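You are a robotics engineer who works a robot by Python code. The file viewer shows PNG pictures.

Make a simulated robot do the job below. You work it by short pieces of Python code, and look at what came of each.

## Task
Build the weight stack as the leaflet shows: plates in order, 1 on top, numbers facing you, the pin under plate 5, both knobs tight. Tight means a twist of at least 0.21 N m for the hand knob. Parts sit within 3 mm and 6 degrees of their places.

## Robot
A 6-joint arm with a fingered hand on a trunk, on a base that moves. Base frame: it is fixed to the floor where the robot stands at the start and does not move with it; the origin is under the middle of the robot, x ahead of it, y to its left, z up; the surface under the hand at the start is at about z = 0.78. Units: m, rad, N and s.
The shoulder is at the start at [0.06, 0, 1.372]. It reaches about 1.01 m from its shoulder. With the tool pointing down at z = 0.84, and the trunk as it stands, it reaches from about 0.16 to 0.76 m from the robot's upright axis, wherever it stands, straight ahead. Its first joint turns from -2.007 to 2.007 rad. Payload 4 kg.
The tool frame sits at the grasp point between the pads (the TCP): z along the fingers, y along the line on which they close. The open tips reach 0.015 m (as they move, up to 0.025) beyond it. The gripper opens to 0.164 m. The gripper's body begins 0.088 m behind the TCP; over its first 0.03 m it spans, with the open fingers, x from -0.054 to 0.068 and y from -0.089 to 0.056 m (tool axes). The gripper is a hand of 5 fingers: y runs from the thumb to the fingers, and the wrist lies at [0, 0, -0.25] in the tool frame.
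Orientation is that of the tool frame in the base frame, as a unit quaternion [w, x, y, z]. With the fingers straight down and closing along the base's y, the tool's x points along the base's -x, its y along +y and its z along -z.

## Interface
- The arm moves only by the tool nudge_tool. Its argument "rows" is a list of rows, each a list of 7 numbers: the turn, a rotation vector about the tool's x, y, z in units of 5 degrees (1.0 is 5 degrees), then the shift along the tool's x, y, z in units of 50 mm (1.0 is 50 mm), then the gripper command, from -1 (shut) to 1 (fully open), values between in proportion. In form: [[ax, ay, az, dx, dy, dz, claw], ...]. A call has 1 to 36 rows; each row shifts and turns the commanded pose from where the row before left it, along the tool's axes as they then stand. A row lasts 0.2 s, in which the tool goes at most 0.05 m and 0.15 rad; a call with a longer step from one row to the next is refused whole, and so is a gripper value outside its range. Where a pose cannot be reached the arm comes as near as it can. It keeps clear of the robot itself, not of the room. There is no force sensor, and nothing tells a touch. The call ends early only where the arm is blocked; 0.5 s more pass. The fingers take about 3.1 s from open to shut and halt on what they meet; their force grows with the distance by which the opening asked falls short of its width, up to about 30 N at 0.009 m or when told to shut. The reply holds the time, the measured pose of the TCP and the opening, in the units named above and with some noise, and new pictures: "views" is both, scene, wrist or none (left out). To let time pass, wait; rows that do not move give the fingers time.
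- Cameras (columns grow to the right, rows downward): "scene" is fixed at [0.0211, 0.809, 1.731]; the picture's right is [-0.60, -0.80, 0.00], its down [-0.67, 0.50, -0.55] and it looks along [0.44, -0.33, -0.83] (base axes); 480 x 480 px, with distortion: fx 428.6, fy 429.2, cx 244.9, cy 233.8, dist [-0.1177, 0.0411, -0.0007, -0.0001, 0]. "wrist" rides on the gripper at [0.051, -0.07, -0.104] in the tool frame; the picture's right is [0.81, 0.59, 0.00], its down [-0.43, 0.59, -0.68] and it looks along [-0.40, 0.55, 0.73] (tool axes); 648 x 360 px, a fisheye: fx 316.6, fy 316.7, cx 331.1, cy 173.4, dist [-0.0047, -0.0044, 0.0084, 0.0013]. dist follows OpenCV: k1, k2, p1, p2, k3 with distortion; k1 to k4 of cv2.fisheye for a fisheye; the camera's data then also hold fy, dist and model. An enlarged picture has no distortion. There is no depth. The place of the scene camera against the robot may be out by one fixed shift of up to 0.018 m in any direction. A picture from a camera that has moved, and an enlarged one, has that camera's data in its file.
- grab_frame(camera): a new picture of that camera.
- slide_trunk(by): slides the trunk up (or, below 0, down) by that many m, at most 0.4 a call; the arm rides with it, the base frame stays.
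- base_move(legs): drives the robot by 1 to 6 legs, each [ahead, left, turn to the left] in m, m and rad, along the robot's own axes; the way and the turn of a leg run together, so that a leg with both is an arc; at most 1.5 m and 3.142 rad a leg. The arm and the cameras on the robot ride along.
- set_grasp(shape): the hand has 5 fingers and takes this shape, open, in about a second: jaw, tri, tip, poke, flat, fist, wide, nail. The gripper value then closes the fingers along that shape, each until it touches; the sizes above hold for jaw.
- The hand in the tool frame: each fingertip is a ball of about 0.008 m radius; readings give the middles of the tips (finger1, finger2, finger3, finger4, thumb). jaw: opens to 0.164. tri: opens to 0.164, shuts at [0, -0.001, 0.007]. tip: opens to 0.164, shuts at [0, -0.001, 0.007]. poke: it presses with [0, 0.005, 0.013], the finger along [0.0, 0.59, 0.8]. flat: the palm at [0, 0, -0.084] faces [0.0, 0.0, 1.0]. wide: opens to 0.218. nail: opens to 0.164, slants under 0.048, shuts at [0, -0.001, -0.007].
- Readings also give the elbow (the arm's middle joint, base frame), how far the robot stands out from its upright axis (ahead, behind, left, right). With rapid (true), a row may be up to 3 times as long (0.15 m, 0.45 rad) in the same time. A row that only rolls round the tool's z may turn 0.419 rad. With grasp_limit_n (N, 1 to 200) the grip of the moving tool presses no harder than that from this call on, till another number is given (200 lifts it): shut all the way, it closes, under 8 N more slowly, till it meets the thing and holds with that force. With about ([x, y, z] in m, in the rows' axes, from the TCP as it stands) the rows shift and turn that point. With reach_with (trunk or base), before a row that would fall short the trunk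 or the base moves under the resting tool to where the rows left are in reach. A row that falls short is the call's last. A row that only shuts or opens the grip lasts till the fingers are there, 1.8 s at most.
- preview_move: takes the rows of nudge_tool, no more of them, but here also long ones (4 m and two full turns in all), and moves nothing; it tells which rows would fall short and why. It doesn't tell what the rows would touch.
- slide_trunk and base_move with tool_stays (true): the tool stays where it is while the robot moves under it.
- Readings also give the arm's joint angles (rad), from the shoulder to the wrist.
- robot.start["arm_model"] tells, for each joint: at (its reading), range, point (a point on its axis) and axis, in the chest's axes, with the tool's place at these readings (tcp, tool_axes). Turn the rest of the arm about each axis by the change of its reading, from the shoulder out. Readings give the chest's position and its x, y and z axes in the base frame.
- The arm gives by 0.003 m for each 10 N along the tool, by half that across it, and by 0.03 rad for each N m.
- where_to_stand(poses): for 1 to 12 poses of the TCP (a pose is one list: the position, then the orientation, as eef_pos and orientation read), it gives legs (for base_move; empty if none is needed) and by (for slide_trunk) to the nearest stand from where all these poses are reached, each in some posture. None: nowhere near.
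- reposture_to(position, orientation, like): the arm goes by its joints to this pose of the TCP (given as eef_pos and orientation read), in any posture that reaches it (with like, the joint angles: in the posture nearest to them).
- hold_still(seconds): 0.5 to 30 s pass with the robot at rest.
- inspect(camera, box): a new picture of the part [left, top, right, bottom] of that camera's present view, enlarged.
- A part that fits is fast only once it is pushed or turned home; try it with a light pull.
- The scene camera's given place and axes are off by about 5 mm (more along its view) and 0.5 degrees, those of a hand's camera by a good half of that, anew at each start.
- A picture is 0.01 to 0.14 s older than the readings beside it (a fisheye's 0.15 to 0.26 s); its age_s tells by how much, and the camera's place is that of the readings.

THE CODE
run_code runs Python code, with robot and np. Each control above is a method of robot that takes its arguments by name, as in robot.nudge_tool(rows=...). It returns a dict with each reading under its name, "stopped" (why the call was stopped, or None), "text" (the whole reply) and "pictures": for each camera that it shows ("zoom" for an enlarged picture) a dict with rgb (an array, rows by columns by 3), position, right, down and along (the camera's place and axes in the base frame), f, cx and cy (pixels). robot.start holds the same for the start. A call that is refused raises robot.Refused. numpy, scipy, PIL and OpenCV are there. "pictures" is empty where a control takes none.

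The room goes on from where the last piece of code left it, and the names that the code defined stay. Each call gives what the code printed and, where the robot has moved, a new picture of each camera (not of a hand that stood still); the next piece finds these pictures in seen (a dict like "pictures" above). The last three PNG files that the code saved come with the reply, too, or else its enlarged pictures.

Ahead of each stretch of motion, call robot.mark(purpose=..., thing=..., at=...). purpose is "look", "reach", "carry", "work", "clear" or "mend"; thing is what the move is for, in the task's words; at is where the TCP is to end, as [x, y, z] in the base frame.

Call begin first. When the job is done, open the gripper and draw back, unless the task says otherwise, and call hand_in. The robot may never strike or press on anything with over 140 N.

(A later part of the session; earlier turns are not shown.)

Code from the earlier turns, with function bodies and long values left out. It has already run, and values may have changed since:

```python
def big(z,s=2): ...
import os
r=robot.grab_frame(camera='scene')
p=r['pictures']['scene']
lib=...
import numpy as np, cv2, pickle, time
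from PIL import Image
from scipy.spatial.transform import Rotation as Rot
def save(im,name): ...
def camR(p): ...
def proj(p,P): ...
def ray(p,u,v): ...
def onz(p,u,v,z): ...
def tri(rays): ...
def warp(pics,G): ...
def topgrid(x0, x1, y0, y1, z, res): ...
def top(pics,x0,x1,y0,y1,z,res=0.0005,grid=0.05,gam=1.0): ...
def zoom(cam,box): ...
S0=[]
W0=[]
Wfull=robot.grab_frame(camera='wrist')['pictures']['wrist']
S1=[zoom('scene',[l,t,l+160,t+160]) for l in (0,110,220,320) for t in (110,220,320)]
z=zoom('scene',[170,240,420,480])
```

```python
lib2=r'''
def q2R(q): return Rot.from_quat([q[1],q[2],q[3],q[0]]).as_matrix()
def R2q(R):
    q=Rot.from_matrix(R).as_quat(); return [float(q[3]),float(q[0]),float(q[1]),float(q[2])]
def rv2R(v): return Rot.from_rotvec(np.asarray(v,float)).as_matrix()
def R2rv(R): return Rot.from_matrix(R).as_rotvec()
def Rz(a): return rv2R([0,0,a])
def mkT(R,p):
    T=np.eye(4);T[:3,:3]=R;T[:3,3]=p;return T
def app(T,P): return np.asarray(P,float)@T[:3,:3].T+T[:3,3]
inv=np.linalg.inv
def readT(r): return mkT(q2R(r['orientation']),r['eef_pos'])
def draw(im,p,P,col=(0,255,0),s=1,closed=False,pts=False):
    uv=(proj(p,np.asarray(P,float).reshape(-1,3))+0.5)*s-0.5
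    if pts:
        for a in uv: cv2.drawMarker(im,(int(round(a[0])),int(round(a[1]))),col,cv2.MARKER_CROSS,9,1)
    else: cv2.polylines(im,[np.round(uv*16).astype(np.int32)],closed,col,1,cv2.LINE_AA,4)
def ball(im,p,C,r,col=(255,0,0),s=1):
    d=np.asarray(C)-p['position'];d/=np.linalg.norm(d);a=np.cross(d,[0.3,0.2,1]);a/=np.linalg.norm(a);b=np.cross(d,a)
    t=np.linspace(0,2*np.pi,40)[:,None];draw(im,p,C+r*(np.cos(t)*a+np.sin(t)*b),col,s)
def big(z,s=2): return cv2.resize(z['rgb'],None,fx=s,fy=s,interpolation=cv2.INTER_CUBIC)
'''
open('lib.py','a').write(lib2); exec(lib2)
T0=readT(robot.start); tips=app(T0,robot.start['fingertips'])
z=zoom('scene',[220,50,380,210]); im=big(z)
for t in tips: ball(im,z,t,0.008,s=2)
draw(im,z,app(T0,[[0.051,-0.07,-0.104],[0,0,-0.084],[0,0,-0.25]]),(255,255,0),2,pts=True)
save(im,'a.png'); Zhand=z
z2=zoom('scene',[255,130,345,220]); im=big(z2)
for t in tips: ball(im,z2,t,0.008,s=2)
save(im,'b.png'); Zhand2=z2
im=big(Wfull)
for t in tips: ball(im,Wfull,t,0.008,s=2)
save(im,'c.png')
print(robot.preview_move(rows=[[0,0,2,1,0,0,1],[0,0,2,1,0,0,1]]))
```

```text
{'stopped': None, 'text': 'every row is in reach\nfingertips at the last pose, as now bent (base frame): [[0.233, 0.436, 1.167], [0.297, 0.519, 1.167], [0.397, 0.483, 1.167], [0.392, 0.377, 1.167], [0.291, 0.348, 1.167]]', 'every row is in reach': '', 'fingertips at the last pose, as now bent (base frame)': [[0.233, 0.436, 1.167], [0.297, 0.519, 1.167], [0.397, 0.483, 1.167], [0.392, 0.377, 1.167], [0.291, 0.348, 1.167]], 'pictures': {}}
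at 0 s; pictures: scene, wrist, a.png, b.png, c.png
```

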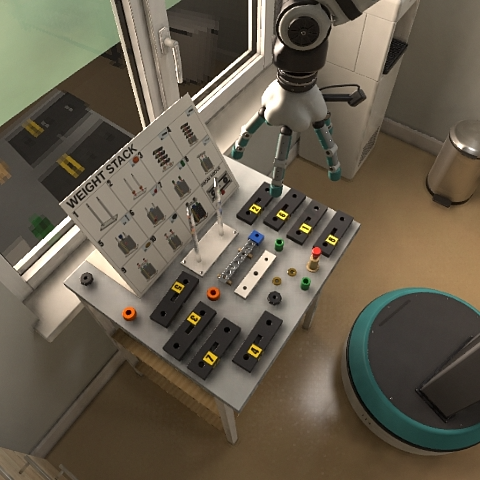

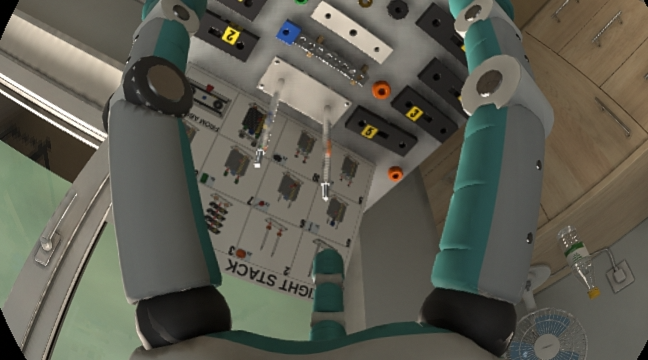

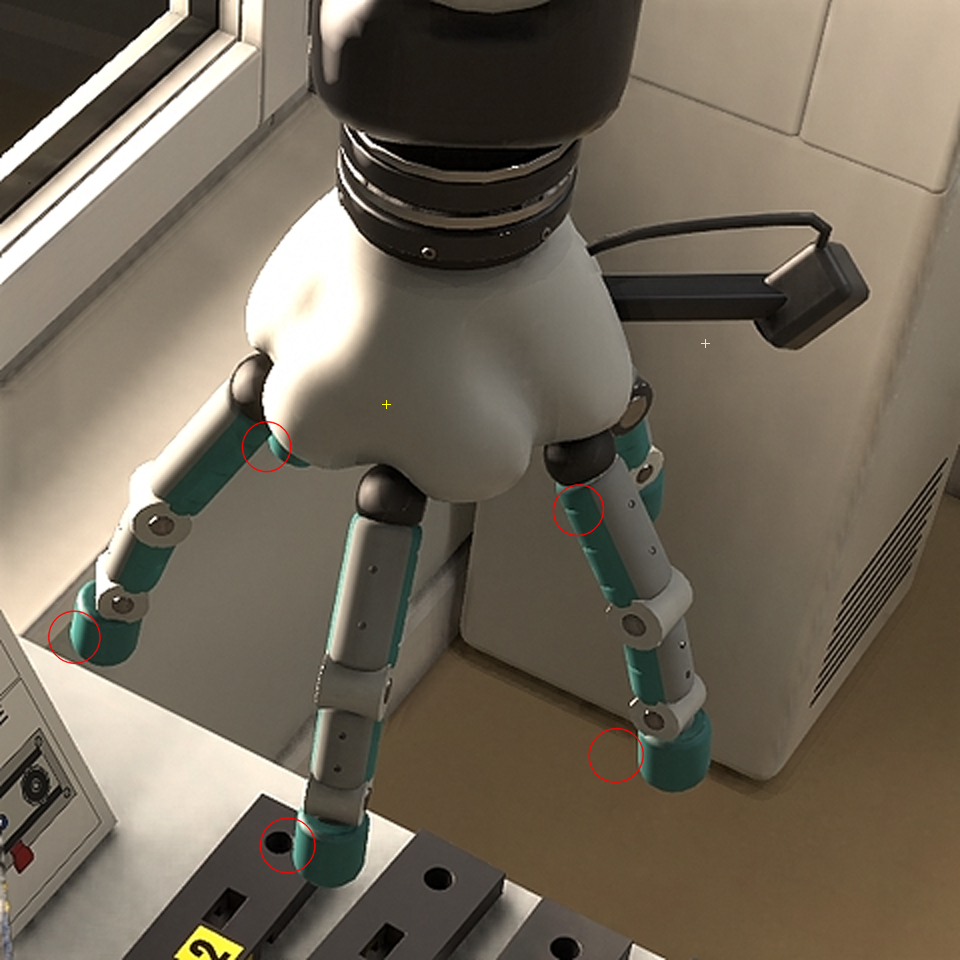

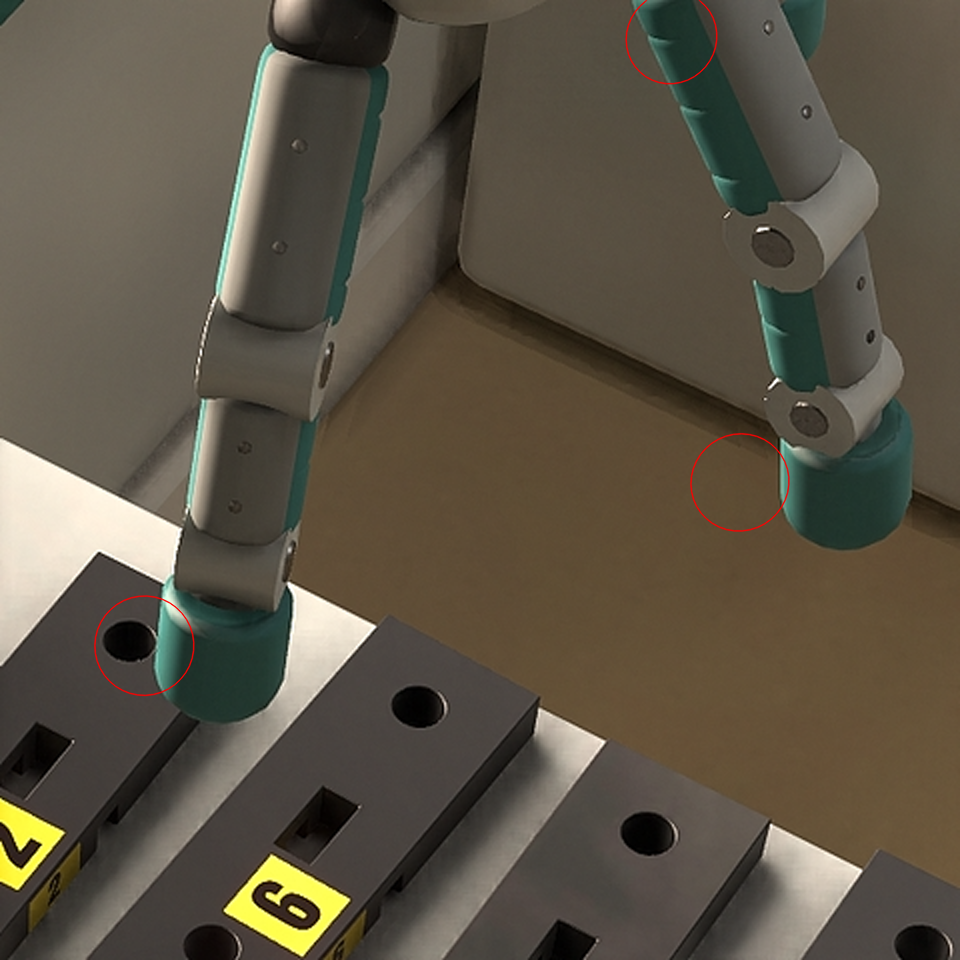

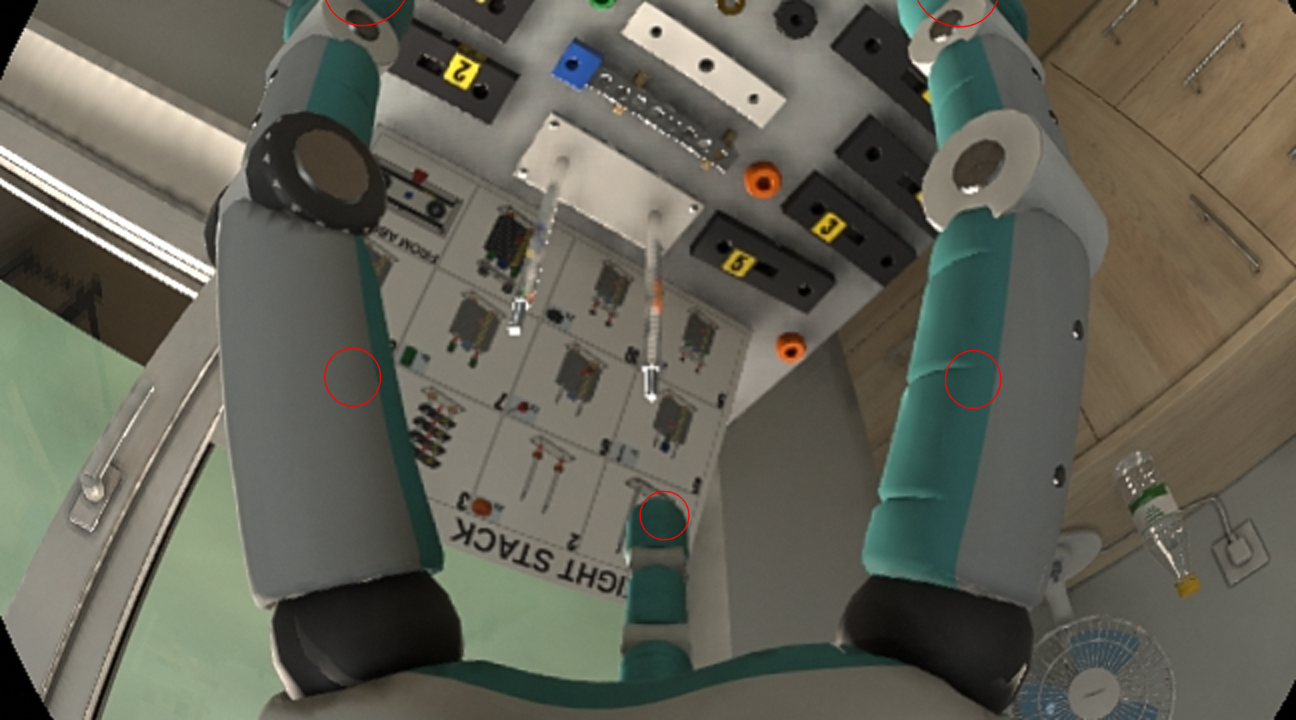

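```python
lib3=r'''
from scipy.optimize import least_squares
AM=robot.start['arm_model']; JI=[0,1,3,4,5,6]
Q0=np.array(AM['at'])[JI]; RNG=np.array(AM['range'])[JI]; JP=np.array(AM['point'])[JI]; JA=np.array(AM['axis'])[JI]
JA=JA/np.linalg.norm(JA,axis=1)[:,None]
TT0=mkT(Rot.from_matrix(np.array(AM['tool_axes']).T).as_matrix(),AM['tcp'])
def fk(q):
    T=np.eye(4)
    for i in range(6):
        R=rv2R(JA[i]*(q[i]-Q0[i])); T=T@mkT(R,JP[i]-R@JP[i])
    return T@TT0
def chestT(r): return mkT(Rot.from_matrix(np.array(r['chest axes']).T).as_matrix(),r['chest position'])
def ik(T,C,q0):
    Tc=inv(C)@T
    def f(q):
        F=fk(q); return np.r_[F[:3,3]-Tc[:3,3],0.25*R2rv(F[:3,:3].T@Tc[:3,:3])]
    s=least_squares(f,np.clip(q0,RNG[:,0]+1e-4,RNG[:,1]-1e-4),bounds=(RNG[:,0],RNG[:,1]))
    return s.x,np.linalg.norm(s.fun)
def Rdown(h):
    # fingers down, tool y heading h (rad, base frame)
    y=np.array([np.cos(h),np.sin(h),0]);z=np.array([0,0,-1.]);return np.array([np.cross(y,z),y,z]).T
'''
open('lib.py','a').write(lib3); exec(lib3)
TH=np.radians(19)
C1=mkT(Rz(TH),[0.001,0.329,1.3713])
print(chestT(robot.start)@fk(Q0)-T0)
def tst(name,T,q0=np.array([0,0.6,1.7,0,0.9,0.]),C=None):
    q,e=ik(T,C1 if C is None else C,q0); print(name,q.round(2),round(e,4)); return q
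tst('stay',T0)
for n,p,h in [('bump1',(0.45,0.614,0.795),19),('bump2',(0.52,0.80,0.795),19),('rod',(0.56,0.54,1.03),19),('rodlow',(0.56,0.54,0.9),19),('p8',(0.40,0.255,0.795),19),('p4',(0.29,0.60,0.795),19),('p2',(0.605,0.36,0.795),19),('p5',(0.495,0.695,0.795),204),('p3',(0.40,0.71,0.795),198),('knob2',(0.675,0.85,0.80),19),('pin',(0.36,0.365,0.85),19)]:
    q0=np.array([0,0.6,1.7,0,0.9,0. if h<90 else -2.8])
    tst(n,mkT(Rdown(np.radians(h)),p),q0)
print(robot.where_to_stand(poses=[[0.675,0.85,0.80]+R2q(Rdown(TH)),[0.56,0.54,1.03]+R2q(Rdown(TH)),[0.40,0.255,0.795]+R2q(Rdown(TH)),[0.605,0.36,0.795]+R2q(Rdown(TH))])['text'])
```

```text
[[-0.     -0.0001  0.0021 -0.0008]
 [-0.0001  0.      0.0034 -0.0024]
 [-0.0021  0.0034 -0.      0.0016]
 [ 0.      0.      0.      0.    ]]
stay [ 0.11  0.15  2.32 -0.01  0.67 -1.35] 0.0
bump1 [-0.27  1.29  1.63 -0.01  0.22  0.28] 0.0
bump2 [-0.44  1.6   0.81 -0.    0.73  0.45] 0.0
rod [-0.04  0.79  1.75 -0.    0.6   0.04] 0.0
rodlow [-0.04  1.09  1.61 -0.01  0.44  0.04] 0.0
p8 [ 0.59  1.23  1.98  0.03 -0.08 -0.62] 0.0
p4 [-0.5   1.24  2.    0.02 -0.1   0.48] 0.0
p2 [ 0.31  1.38  1.36 -0.01  0.4  -0.3 ] 0.0
p5 [-0.34  1.4   1.31 -0.    0.44 -2.88] 0.0
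p3 [-0.48  1.32  1.54 -0.01  0.28 -2.63] 0.0
knob2 [-0.35  1.87  0.21 -0.    0.88  0.35] 0.0744
pin [ 0.27  1.07  2.23  0.02 -0.16 -0.28] 0.0
legs: None
by: None
at 0 s; pictures: scene, wrist
```

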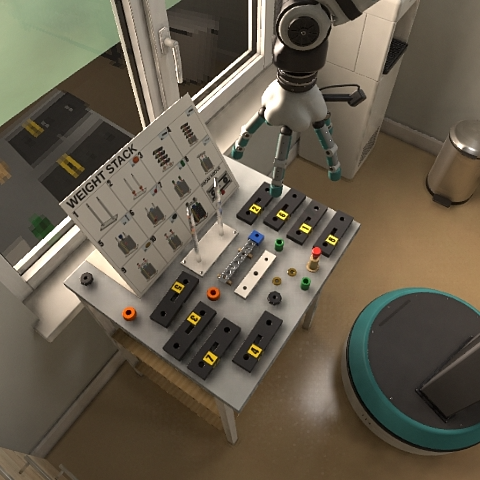

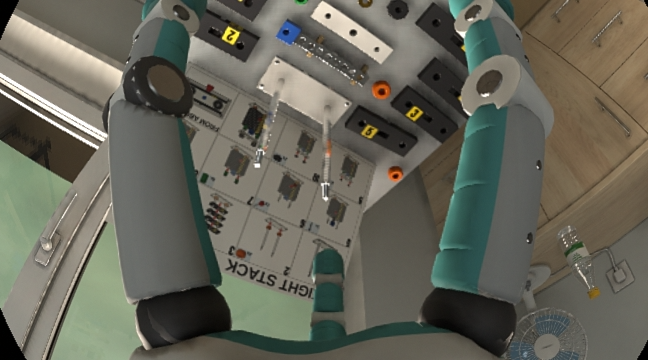

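```python
for zc in (1.27,1.22,1.17):
    C=mkT(Rz(TH),[0.001,0.329,zc]); print('--',zc)
    for n,p,h in [('stay',(0.4226,0.425,1.17),90),('bump1',(0.45,0.614,0.795),19),('bump2',(0.52,0.80,0.795),19),('rod',(0.56,0.54,1.05),19),('rodlow',(0.56,0.54,0.9),19),('p8',(0.40,0.255,0.795),19),('p8hi',(0.40,0.255,0.95),19),('p4',(0.29,0.60,0.795),19),('p2',(0.605,0.36,0.795),19),('knob2',(0.675,0.85,0.80),19),('pin',(0.36,0.365,0.85),19),('sleeve',(0.33,0.42,0.80),19)]:
        tst(n,mkT(Rdown(np.radians(h)),p),C=C)
```

```text
-- 1.27
stay [ 0.11 -0.04  2.24 -0.    0.95 -1.35] 0.0
bump1 [-0.27  1.03  1.82 -0.01  0.29  0.28] 0.0
bump2 [-0.45  1.32  1.1  -0.    0.73  0.45] 0.0
rod [-0.04  0.56  1.78 -0.    0.81  0.04] 0.0
rodlow [-0.04  0.86  1.73 -0.    0.56  0.04] 0.0
p8 [ 0.59  0.93  2.19 -0.13  0.02 -0.46] 0.0
p8hi [ 0.59  0.45  2.37 -0.01  0.32 -0.58] 0.0
p4 [-0.5   0.93  2.21  1.18 -0.   -0.68] 0.0
p2 [ 0.31  1.12  1.57 -0.01  0.46 -0.3 ] 0.0
knob2 [-0.35  1.75  0.21 -0.    1.06  0.35] 0.0485
pin [ 0.27  0.74  2.41  0.39 -0.01 -0.66] 0.0
sleeve [ 0.06  0.91  2.38  0.02 -0.15 -0.08] 0.0
-- 1.22
stay [ 0.11 -0.11  2.17 -0.    1.08 -1.35] 0.0
bump1 [-0.27  0.9   1.89 -0.01  0.35  0.27] 0.0
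bump2 [-0.45  1.2   1.19 -0.    0.76  0.45] 0.0
rod [-0.04  0.47  1.76 -0.    0.91  0.04] 0.0
rodlow [-0.04  0.75  1.76 -0.    0.63  0.04] 0.0
p8 [ 0.59  0.78  2.26 -0.03  0.1  -0.56] 0.0
p8hi [ 0.59  0.3   2.39 -0.01  0.46 -0.58] 0.0
p4 [-0.5   0.78  2.29 -0.02  0.08  0.52] 0.0
p2 [ 0.3   1.    1.64 -0.01  0.51 -0.3 ] 0.0
knob2 [-0.35  1.68  0.21 -0.    1.15  0.35] 0.0394
pin [ 0.27  0.56  2.47 -0.02  0.11 -0.24] 0.0
sleeve [ 0.06  0.74  2.46  0.05 -0.05 -0.11] 0.0
-- 1.17
stay [ 0.11 -0.16  2.09 -0.    1.21 -1.35] 0.0
bump1 [-0.27  0.77  1.95 -0.    0.43  0.27] 0.0
bump2 [-0.45  1.09  1.25 -0.    0.8   0.45] 0.0
rod [-0.04  0.41  1.72 -0.    1.02  0.04] 0.0
rodlow [-0.04  0.65  1.78 -0.    0.72  0.04] 0.0
p8 [ 0.59  0.62  2.32 -0.01  0.19 -0.58] 0.0
p8hi [ 0.59  0.16  2.38 -0.    0.6  -0.58] 0.0
p4 [-0.5   0.62  2.35 -0.01  0.18  0.51] 0.0
p2 [ 0.3   0.88  1.69 -0.    0.57 -0.3 ] 0.0
knob2 [-0.35  1.62  0.21 -0.    1.23  0.35] 0.0326
pin [ 0.27  0.38  2.52 -0.01  0.24 -0.26] 0.0
sleeve [ 0.06  0.55  2.53 -0.04  0.07 -0.03] 0.0
at 0 s; pictures: none, as the robot has not moved
```

```python
C=mkT(Rz(TH),[-0.035,0.316,1.18])
for n,p,h in [('stay',(0.4226,0.425,0.98),90),('bump2',(0.52,0.80,0.795),19),('bump2hi',(0.52,0.80,0.95),19),('rod',(0.56,0.54,1.06),19),('p8',(0.40,0.255,0.795),19),('p4',(0.29,0.60,0.795),19),('pin',(0.36,0.365,0.92),19),('sleeve',(0.33,0.42,0.80),19),('sleevehi',(0.33,0.42,0.9),19)]:
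    tst(n,mkT(Rdown(np.radians(h)),p),C=C)
D=np.array([-0.035,0.316]); v=Rz(-TH/2)[:2,:2]@D/(np.sin(TH/2)/(TH/2)); print(v)
robot.mark(purpose='reach',thing='orange bumper',at=[0.45,0.614,0.795])
r=robot.base_move(legs=[[float(v[0]),float(v[1]),float(TH)]],tool_stays=True)
print(r['text'])
```

```text
stay [ 0.1   0.24  2.2  -0.    0.7  -1.34] 0.0
bump2 [-0.42  1.21  1.03 -0.    0.89  0.42] 0.0
bump2hi [-0.42  0.95  1.12 -0.    1.08  0.42] 0.0
rod [-0.04  0.5   1.57 -0.    1.07  0.04] 0.0
p8 [ 0.53  0.68  2.22 -0.01  0.24 -0.52] 0.0
p4 [-0.45  0.68  2.24 -0.01  0.22  0.46] 0.0
pin [ 0.23  0.24  2.43 -0.01  0.47 -0.23] 0.0
sleeve [ 0.05  0.61  2.41 -0.02  0.12 -0.03] 0.0
sleevehi [ 0.05  0.27  2.48 -0.01  0.39 -0.05] 0.0
[0.0177 0.3189]
time: 6.9
eef_pos: [0.4217, 0.4223, 1.1734]
orientation: [0.0, 0.001, 1.0, 0.0]
gripper_width: 0.164
shape: jaw
fingertips: [[0.0846, -0.0284, 0.0068], [0.0524, 0.0723, 0.007], [-0.0532, 0.0732, 0.007], [-0.0853, -0.0286, 0.0072], [-0.0006, -0.0906, 0.0069]]
joint angles: [0.115, 0.227, 0.0, 2.21, 0.002, 0.703, -1.354]
elbow: [0.1354, 0.3602, 1.7078]
trunk travel left (down, up): [-0.9, 0.09]
robot x, y, heading: [-0.0338, 0.3141, 0.328]
stands out: [0.554, 0.325, 0.308, 0.308]
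chest position: [-0.0334, 0.3136, 1.3718]
chest axes: [[0.9453, 0.3262, -0.001], [-0.3262, 0.9453, -0.0005], [0.0008, 0.0008, 1.0]]
at 7 s; pictures: scene, wrist
```

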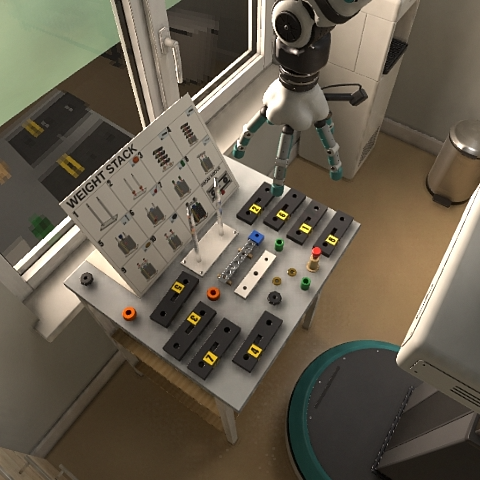

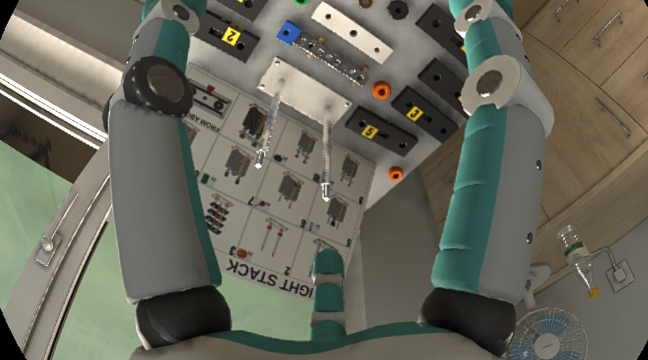

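```python
VIEWS={}
def snapW(name,r,boxes=None):
    full=robot.grab_frame(camera='wrist')['pictures']['wrist']
    if boxes is None:
        boxes=[[l,t,l+120,t+120] for l in range(60,520,100) for t in (0,100,200)]+[[l,0,l+200,20] for l in (130,230,330)]
    pics=[zoom('wrist',b) for b in boxes]
    VIEWS[name]=dict(r={k:v for k,v in r.items() if k!='pictures'},T=readT(r),full=full,pics=pics)
    return VIEWS[name]
VIEWS['start']=dict(r={k:v for k,v in robot.start.items() if k!='pictures'},T=T0,full=Wfull,pics=W0)
r=robot.set_grasp(shape='tri'); print(r['text'])
snapW('v1',r)
r=robot.slide_trunk(by=-0.19); print(r['text'])
V=snapW('v2',r)
save(top(VIEWS['v1']['pics'],0.25,0.75,0.15,0.9,0.796,0.0006),'a.png')
save(top(V['pics'],0.25,0.75,0.15,0.9,0.796,0.0006),'b.png')
```

```text
time: 7.8
eef_pos: [0.4216, 0.4225, 1.1734]
orientation: [0.0, 0.001, 1.0, 0.0]
gripper_width: 0.164
shape: tri
fingertips: [[0.1096, -0.0364, -0.0079], [0.0524, 0.0723, 0.007], [-0.0532, 0.0732, 0.007], [-0.1097, -0.0361, -0.0077], [-0.0006, -0.0906, 0.0069]]
joint angles: [0.113, 0.227, 0.0, 2.21, 0.002, 0.703, -1.353]
elbow: [0.1354, 0.3602, 1.7078]
trunk travel left (down, up): [-0.9, 0.09]
robot x, y, heading: [-0.0338, 0.3141, 0.328]
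stands out: [0.574, 0.325, 0.308, 0.308]
chest position: [-0.0334, 0.3138, 1.3718]
chest axes: [[0.9453, 0.3261, -0.001], [-0.3261, 0.9453, -0.0007], [0.0007, 0.001, 1.0]]
time: 10.6
eef_pos: [0.4222, 0.4228, 0.9844]
orientation: [0.0, 0.001, 1.0, 0.0]
gripper_width: 0.1638
shape: tri
fingertips: [[0.1132, -0.037, -0.0108], [0.0524, 0.0723, 0.007], [-0.0532, 0.0732, 0.007], [-0.1125, -0.0366, -0.0115], [-0.0006, -0.0906, 0.0069]]
joint angles: [0.115, 0.225, 0.0, 2.21, 0.002, 0.707, -1.353]
elbow: [0.1327, 0.3594, 1.5146]
trunk travel left (down, up): [-0.71, 0.28]
robot x, y, heading: [-0.0338, 0.3141, 0.328]
stands out: [0.576, 0.325, 0.308, 0.308]
chest position: [-0.0347, 0.3148, 1.1814]
chest axes: [[0.9453, 0.3261, -0.001], [-0.3261, 0.9453, -0.0007], [0.0007, 0.001, 1.0]]
at 11 s; pictures: scene, wrist, a.png, b.png
```

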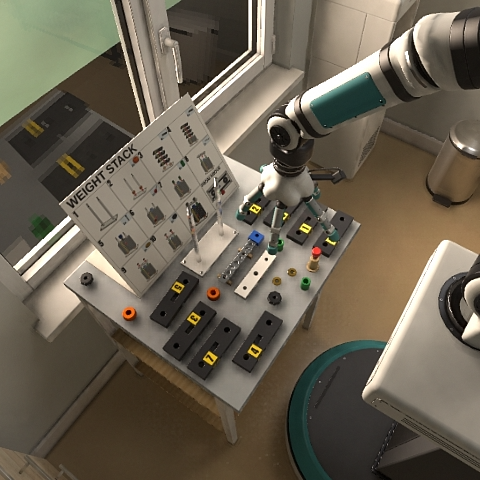

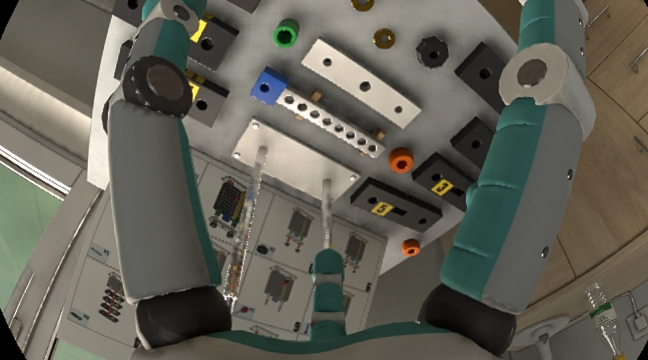

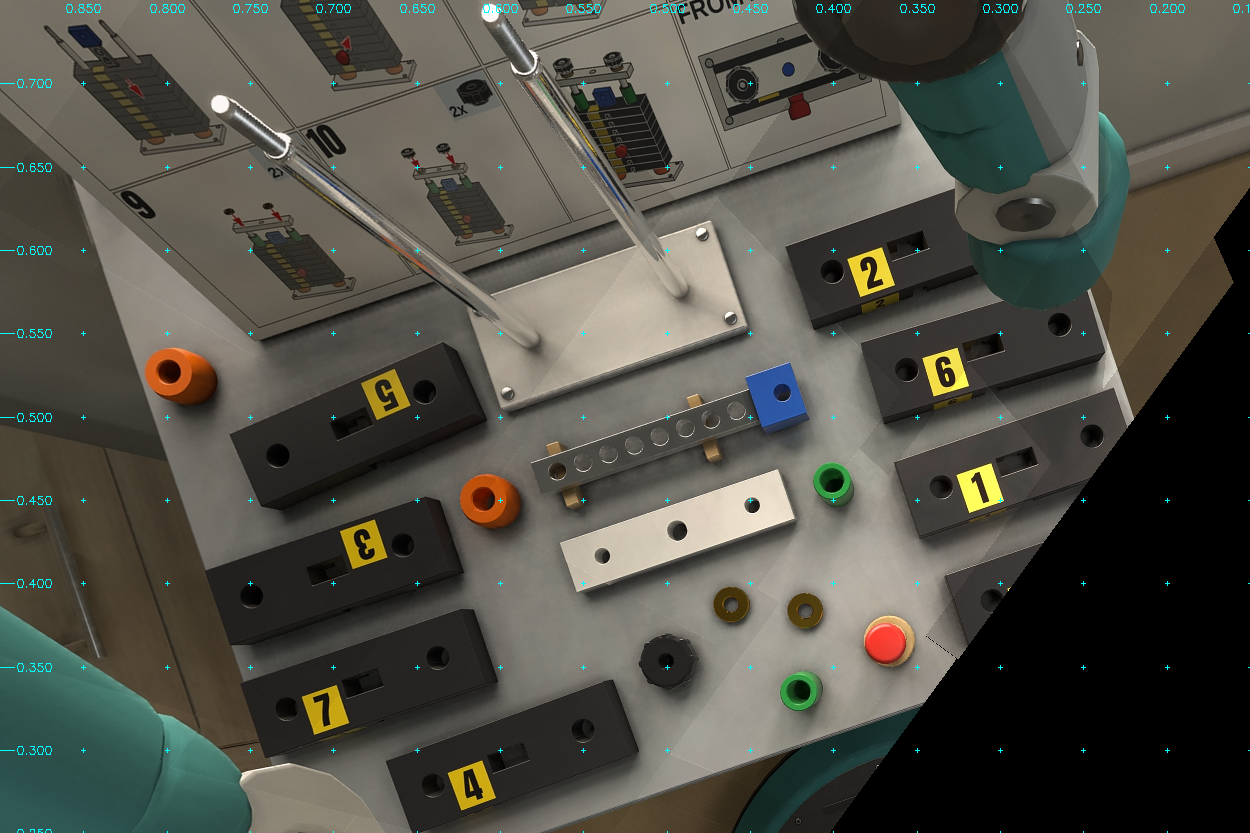

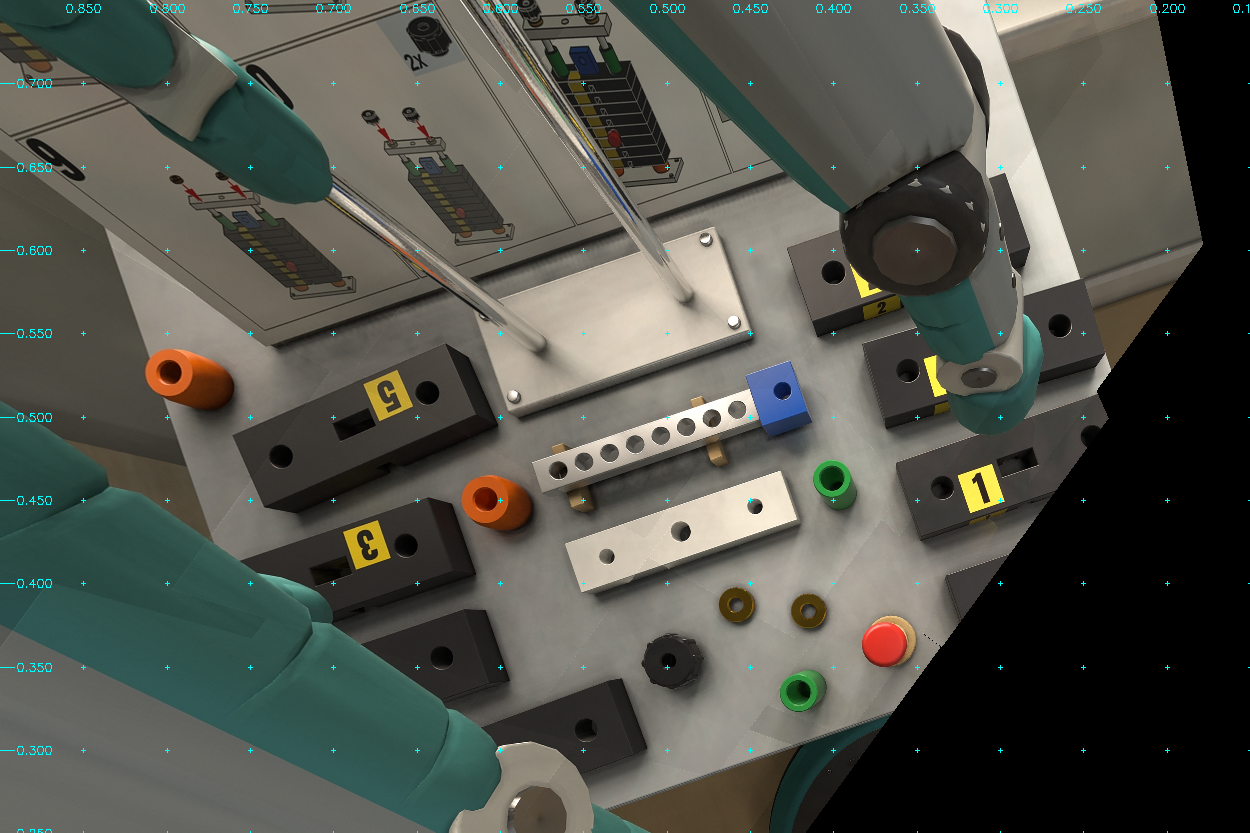

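```python
lib4=r'''
def lgrid(T,a0,a1,b0,b1,res):
    xs=a0+np.arange(int(round((a1-a0)/res)))*res; ys=b1-np.arange(int(round((b1-b0)/res)))*res
    G=np.zeros((len(ys),len(xs),3));G[...,0]=xs[None,:];G[...,1]=ys[:,None]
    return app(T,G)
def lview(pics,T,a0,a1,b0,b1,res=0.0002,grid=0.01,gam=0.7):
    im=warp(pics,lgrid(T,a0,a1,b0,b1,res)); im=(255*(im/255.)**gam).astype(np.uint8)
    if grid:
        for x in np.arange(np.ceil(a0/grid)*grid,a1,grid):
            c=int(round((x-a0)/res)); cv2.putText(im,'%d'%round(x*1000),(c-10,12),0,0.4,(0,255,255),1)
            for y in np.arange(np.ceil(b0/grid)*grid,b1,grid):
                cv2.drawMarker(im,(c,int(round((b1-y)/res))),(0,255,255),cv2.MARKER_CROSS,5,1)
        for y in np.arange(np.ceil(b0/grid)*grid,b1,grid):
            cv2.putText(im,'%d'%round(y*1000),(2,int(round((b1-y)/res))+4),0,0.4,(0,255,255),1)
    return im
def oT(x,y,z,h): return mkT(Rz(h-np.pi/2),[x,y,z])   # local y points along heading h, local x to the right
'''
open('lib.py','a').write(lib4); exec(lib4)
px=lambda c,r_:(0.75-r_*0.0006,0.9-c*0.0006)
a=px(906,370);b=px(1058,324);print(a,b)
T6=oT((a[0]+b[0])/2,(a[1]+b[1])/2,0.795,np.arctan2(b[1]-a[1],b[0]-a[0])+np.pi/2)
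a=px(277,455);b=px(424,391)
T5=oT((a[0]+b[0])/2,(a[1]+b[1])/2,0.795,np.arctan2(b[1]-a[1],b[0]-a[0])-np.pi/2)
save(np.vstack([lview(VIEWS['v1']['pics'],T6,-.09,.09,-.035,.035,0.00016),lview(VIEWS['v2']['pics'],T5,-.09,.09,-.035,.035,0.00016)]),'a.png')
a=px(535,342);b=px(682,291)
TB=oT((a[0]+b[0])/2+0.005,(a[1]+b[1])/2+0.005,0.783,TH)
save(np.vstack([lview(VIEWS[k]['pics'],TB,-.1,.1,-.05,.05,0.00018) for k in ('v1','v2')]),'b.png')
a=px(680,430)
TS=oT(*a,0.795,TH)
save(np.vstack([lview(VIEWS[k]['pics'],TS,-.1,.1,-.03,.03,0.00016) for k in ('v1','v2')]),'c.png')
```

```text
(0.528, 0.35640000000000005) (0.5556, 0.2652000000000001)
at 11 s; pictures: a.png, b.png, c.png
```

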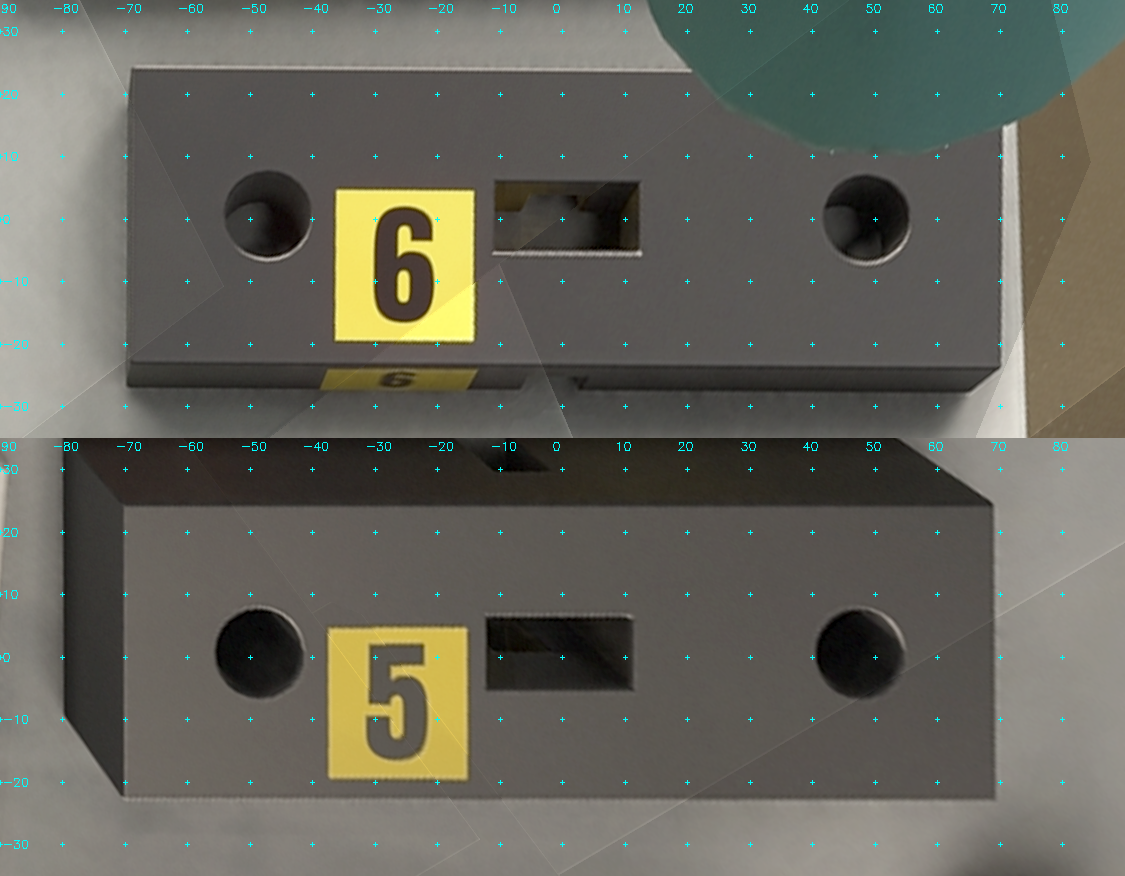

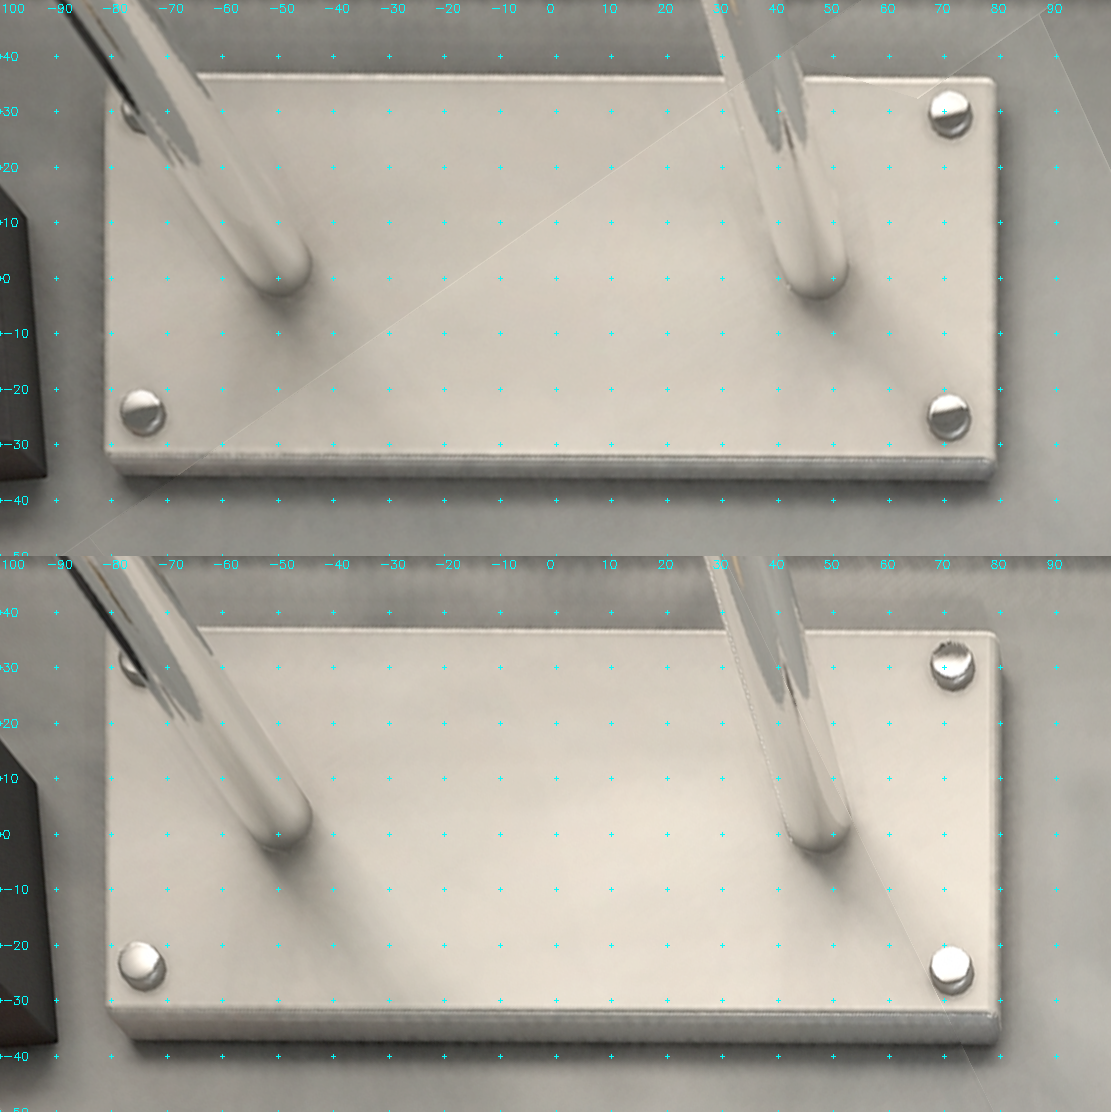

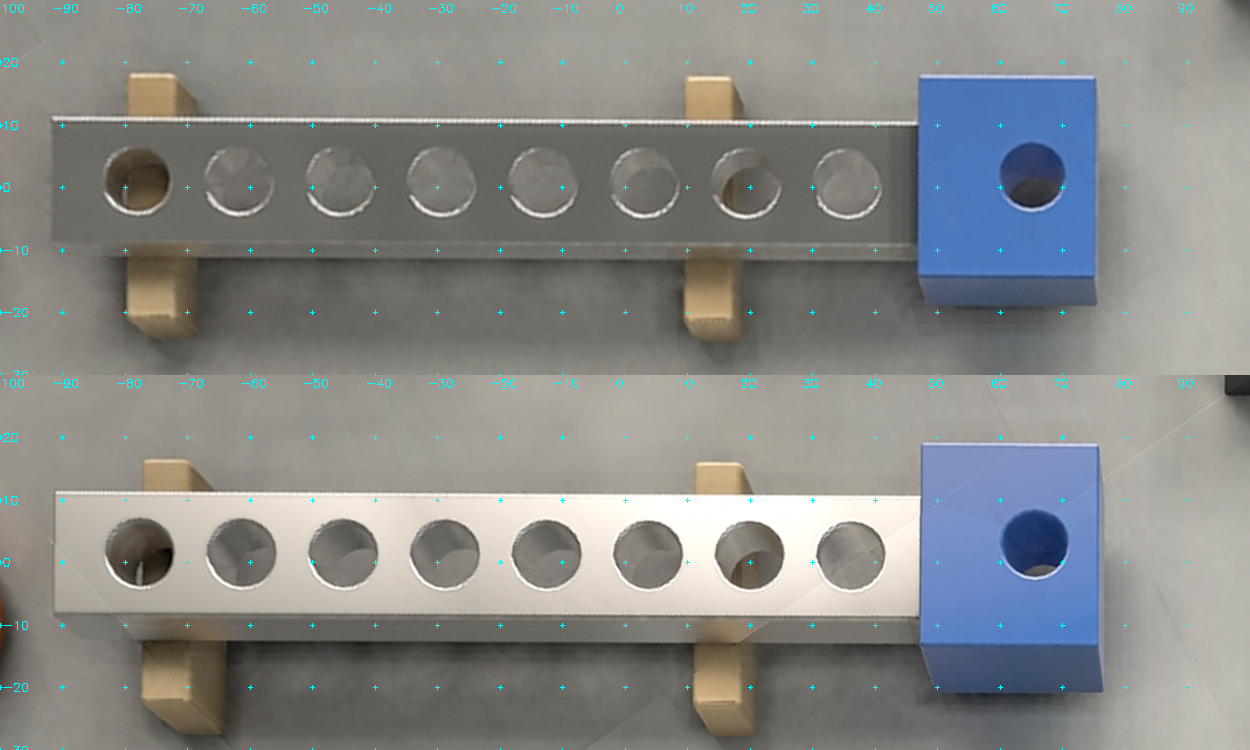

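```python
lib5=r'''
from scipy.ndimage import map_coordinates, gaussian_filter1d
def seg(a,b,n,trim=0.06):
    a=np.array(a,float);b=np.array(b,float);t=np.linspace(trim,1-trim,n)[:,None]
    return a+(b-a)*t, np.tile((b-a)/np.linalg.norm(b-a),(n,1))
def circ(c,r,n,ax=2):
    t=np.arange(n)*2*np.pi/n; i,j=[(1,2),(2,0),(0,1)][ax]
    Pp=np.zeros((n,3));Tt=np.zeros((n,3));Pp[:,i]=r*np.cos(t);Pp[:,j]=r*np.sin(t);Tt[:,i]=-np.sin(t);Tt[:,j]=np.cos(t)
    return Pp+np.array(c,float),Tt
def rect(x0,x1,y0,y1,z,nx,ny,trim=0.06):
    return [seg([x0,y0,z],[x1,y0,z],nx,trim),seg([x1,y0,z],[x1,y1,z],ny,trim),seg([x1,y1,z],[x0,y1,z],nx,trim),seg([x0,y1,z],[x0,y0,z],ny,trim)]
def sil(c,r,z0,z1,cam,n):
    d=np.array(cam[:2])-np.array(c[:2]);L=max(np.linalg.norm(d),r*1.01);d=d/np.linalg.norm(d);ca=r/L;sa=np.sqrt(1-ca*ca);p=np.array([-d[1],d[0]])
    return [seg(list(np.array(c[:2])+r*(ca*d+s*sa*p))+[z0],list(np.array(c[:2])+r*(ca*d+s*sa*p))+[z1],n) for s in (1,-1)]
DIM=dict(pL=0.070,pW=0.0235,hs=0.048,hr=0.0071,sl=0.01175,sw=0.006,l0=-0.037,l1=-0.0147,l2=-0.020,l3=0.0042,
 bL=0.080,bW=0.034,rr=0.0058,tr=0.004,rH=0.16,tH=0.18,barL=0.07,barW=0.016,barr=0.0047,barc=0.0062,
 stW=0.0098,stL=0.139,st0=0.012,stp=0.0162,str=0.0055,hW=0.0157,hL=0.028,hZ=0.004,hh=0.018,hhr=0.0052,
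 bur=0.007,buR=0.016,slr=0.007,slR=0.011,war=0.0045,waR=0.0105,knr=0.0042)
def curves(t,D,cam):
    c=[]
    if t=='plate':
        c+=rect(-D['pL'],D['pL'],-D['pW'],D['pW'],0,14,5)+[circ([s*D['hs'],0,0],D['hr'],16) for s in(-1,1)]
        c+=rect(-D['sl'],D['sl'],-D['sw'],D['sw'],0,5,3,.15)+rect(D['l0'],D['l1'],D['l2'],D['l3'],0,7,7,.1)
    elif t=='base':
        c+=rect(-D['bL'],D['bL'],-D['bW'],D['bW'],0,14,6)
    elif t=='rods':
        for s in(-1,1):
            c+=sil([s*D['hs'],0],D['rr'],0.07,D['rH']-0.002,cam,16)+sil([s*D['hs'],0],D['tr'],D['rH']+0.004,D['tH']-0.002,cam,8)
    elif t=='tips':
        for s in(-1,1):
            c+=sil([s*D['hs'],0],D['tr'],D['rH']+0.004,D['tH']-0.002,cam,8)+[circ([s*D['hs'],0,D['tH']],D['tr']-0.0003,14)]
    elif t=='bar':
        c+=rect(-D['barL'],D['barL'],-D['barW'],D['barW'],0,14,4)+[circ([s*D['hs'],0,0],D['barr'],12) for s in(-1,1)]+[circ([0,0,0],D['barc'],12)]
    elif t=='stem':   # origin at the head's shoulder, on the bar's top face; head toward +x
        c+=[seg([-D['stL'],s*D['stW'],0],[-0.005,s*D['stW'],0],12) for s in(-1,1)]+[seg([-D['stL'],-D['stW'],0],[-D['stL'],D['stW'],0],4,.15)]
        c+=[circ([-D['st0']-i*D['stp'],0,0],D['str'],10) for i in range(8)]
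        c+=rect(0,D['hL'],-D['hW'],D['hW'],D['hZ'],6,6,.1)+[circ([D['hh'],0,D['hZ']],D['hhr'],12)]
    elif t=='bumper': c+=[circ([0,0,0],D['bur'],24)]
    elif t=='sleeve': c+=[circ([0,0,0],D['slr'],24)]
    elif t=='washer': c+=[circ([0,0,0],D['war'],16),circ([0,0,0],D['waR'],24)]
    elif t=='knob': c+=[circ([0,0,0],D['knr'],20)]
    else: c=EXTRA[t](D,cam)
    return np.vstack([a for a,b in c]),np.vstack([b for a,b in c])
EXTRA={}
def camT(p): return mkT(Rot.from_matrix(camR(p)).as_matrix(),p['position'])
def withT(pics,Tc):
    return [dict(p,position=Tc[:3,3],right=Tc[:3,0],down=Tc[:3,1],along=Tc[:3,2]) for p in pics]
def pre(p):
    if 'g' not in p: p['g']=cv2.GaussianBlur((np.sqrt(p['rgb']/255.)*255).astype(np.float32),(0,0),0.8)
    return p['g']
def profiles(pics,Tc,Pw,Tw,w):
    # gradient size along the edge normals; offsets in m
    n=len(Pw);K=2*int(w/0.00006/2)+1 if w<0.002 else 81;off=np.linspace(-w,w,K)
    d=Pw-Tc[:3,3];dist=np.linalg.norm(d,axis=1);d=d/dist[:,None]
    N=np.cross(d,Tw);N/=np.linalg.norm(N,axis=1)[:,None]+1e-12;Tn=np.cross(N,d)
    G=Pw[:,None,None,:]+off[None,:,None,None]*N[:,None,None,:]+np.array([-3e-4,0,3e-4])[None,None,:,None]*Tn[:,None,None,:]
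    out=np.zeros((n,K));best=np.full(n,-1.)
    for p0,p in zip(pics,withT(pics,Tc)):
        h,wd=p['rgb'].shape[:2];e=proj(p,G[:,[0,-1],1]);m=np.minimum(np.minimum(e[...,0],wd-1-e[...,0]),np.minimum(e[...,1],h-1-e[...,1])).min(1)
        s=(m>3)&(p['f']+m*0.1>best)&((d@Tc[:3,2])>0.1)
        if not s.any(): continue
        best[s]=(p['f']+m*0.1)[s];uv=proj(p,G[s]).astype(np.float32);k=s.sum()
        v=cv2.remap(pre(p0),uv[...,0].reshape(k,-1),uv[...,1].reshape(k,-1),cv2.INTER_LINEAR).reshape(k,K,3,3).mean(2)
        g=gaussian_filter1d(v,max(0.7,0.0001/(off[1]-off[0])),axis=1,order=1,mode='nearest')/((off[1]-off[0])*1000)
        out[s]=np.linalg.norm(g,axis=2)
    return off,out,N,Tn
def detect(pics,Tc,To,t,D,w,thr=12):
    Pl,Tl=curves(t,D,app(inv(To),Tc[:3,3]));Pw=app(To,Pl);Tw=Tl@To[:3,:3].T
    off,g,N,Tn=profiles(pics,Tc,Pw,Tw,w)
    gw=g*(1-0.35*(off/w)**2);i=gw.argmax(1);ok=(i>0)&(i<len(off)-1)&(g.max(1)>thr);i=np.clip(i,1,len(off)-2);a=np.arange(len(i))
    y0,y1,y2=g[a,i-1],g[a,i],g[a,i+1];o=off[i]+np.clip(0.5*(y0-y2)/np.minimum(y0-2*y1+y2,-1e-6),-1,1)*(off[1]-off[0])
    E=Pw+o[:,None]*N;m=np.cross(E-Tc[:3,3],Tn);m/=np.linalg.norm(m,axis=1)[:,None]
    return np.where(ok)[0],(m@Tc[:3,:3])[ok]
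def resid(Tc,To,t,D,idx,m):
    Pl,_=curves(t,D,app(inv(To),Tc[:3,3]));c=app(inv(Tc)@To,Pl[idx]);return (c*m).sum(1)
def coarse(pics,Tc,To,t,D,w=0.006,yaws=(0,),step=0.0004):
    best=(-1,None)
    for ya in yaws:
        T=To@mkT(Rz(ya),[0,0,0]);Pl,Tl=curves(t,D,app(inv(T),Tc[:3,3]));Pw=app(T,Pl)
        off,g,N,Tn=profiles(pics,Tc,Pw,Tl@T[:3,:3].T,w*1.45);g=np.sqrt(np.minimum(g,120))
        s=np.arange(-w,w+1e-9,step);dx,dy=[a.ravel() for a in np.meshgrid(s,s)];sh=np.c_[dx,dy,0*dx]@T[:3,:3].T
        k=np.clip(np.round((sh@N.T-off[0])/(off[1]-off[0])).astype(int),0,len(off)-1)
        sc=g[np.arange(len(Pw))[None,:],k].mean(1);j=sc.argmax()
        if sc[j]>best[0]: T2=T.copy();T2[:3,3]+=sh[j];best=(sc[j],T2)
    return best[1]
def dT(x): return mkT(rv2R(x[3:6]),x[:3])
def overlay(pics,Tc,To,t,D,box,res=0.0002,gam=0.7,z=0):
    ps=withT(pics,Tc);Tp=To@mkT(np.eye(3),[0,0,z]);im=lview(ps,Tp,*box,res,grid=0,gam=gam)
    cam=app(inv(Tp),Tc[:3,3])
    for tt in ([t] if isinstance(t,str) else t):
        Pl,_=curves(tt,D,app(inv(To),Tc[:3,3]));Pl=Pl-[0,0,z];k=cam[2]/(cam[2]-Pl[:,2]);Q=cam+(Pl-cam)*k[:,None]
        for q in Q: cv2.circle(im,(int(round((q[0]-box[0])/res*16)),int(round((box[3]-q[1])/res*16))),20,(255,0,255),-1,cv2.LINE_AA,4)
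    return im
'''
open('lib.py','a').write(lib5); exec(lib5)
# nominal hand-eye
Xs=[inv(V['T'])@camT(V['full']) for V in VIEWS.values()]
for X in Xs: print(X[:3,3],R2rv(X[:3,:3]))
# first guesses from the v1 top view
def two(a,b,flip=False,z=0.795):
    a=np.array(px(*a));b=np.array(px(*b));d=b-a;h=np.arctan2(d[1],d[0])+np.pi/2+(np.pi if flip else 0)
    return oT(*((a+b)/2),z,h)
OB={'p6':two((906,370),(1058,324)),'p5':two((277,455),(424,391),1),'p3':two((251,595),(402,545),1),'p7':two((286,708),(437,657)),'p4':two((432,784),(582,730)),'p1':two((941,487),(1091,436)),'p2':two((831,271),(983,221)),'p8':two((991,600),(1142,549)),
 'bar':two((602,556),(752,505),z=0.785),'base':TB@mkT(np.eye(3),[-0.001,0.0025,0]),'stem':TS@mkT(np.eye(3),[0.047,0.001,0])}
TY={k:'plate' for k in OB};TY.update(bar='bar',base='base',stem='stem')
V=VIEWS['v1'];Tc=camT(V['full'])
ims=[]
for k in OB:
    OB[k]=coarse(V['pics'],Tc,OB[k],TY[k],DIM,0.006,np.radians([-2,-1,0,1,2])) if k!='p8' else OB[k]
    T=OB[k]@mkT(np.eye(3),[-0.055 if k=='stem' else 0,0,0])
    ims.append(overlay(V['pics'],Tc,OB[k],TY[k],DIM,(-.145,.035,-.04,.04) if k=='stem' else (-.09,.09,-.04,.04),0.0004))
ims.append(0*ims[0])
save(np.vstack([np.hstack(ims[i:i+3]) for i in range(0,12,3)]),'a.png')
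```

```text
[ 0.0505 -0.0708 -0.1047] [-0.7195 -0.2325  0.5979]
[ 0.0493 -0.0711 -0.1045] [-0.719  -0.2333  0.5994]
[ 0.0499 -0.072  -0.1038] [-0.72   -0.2339  0.5979]
at 11 s; pictures: a.png
```

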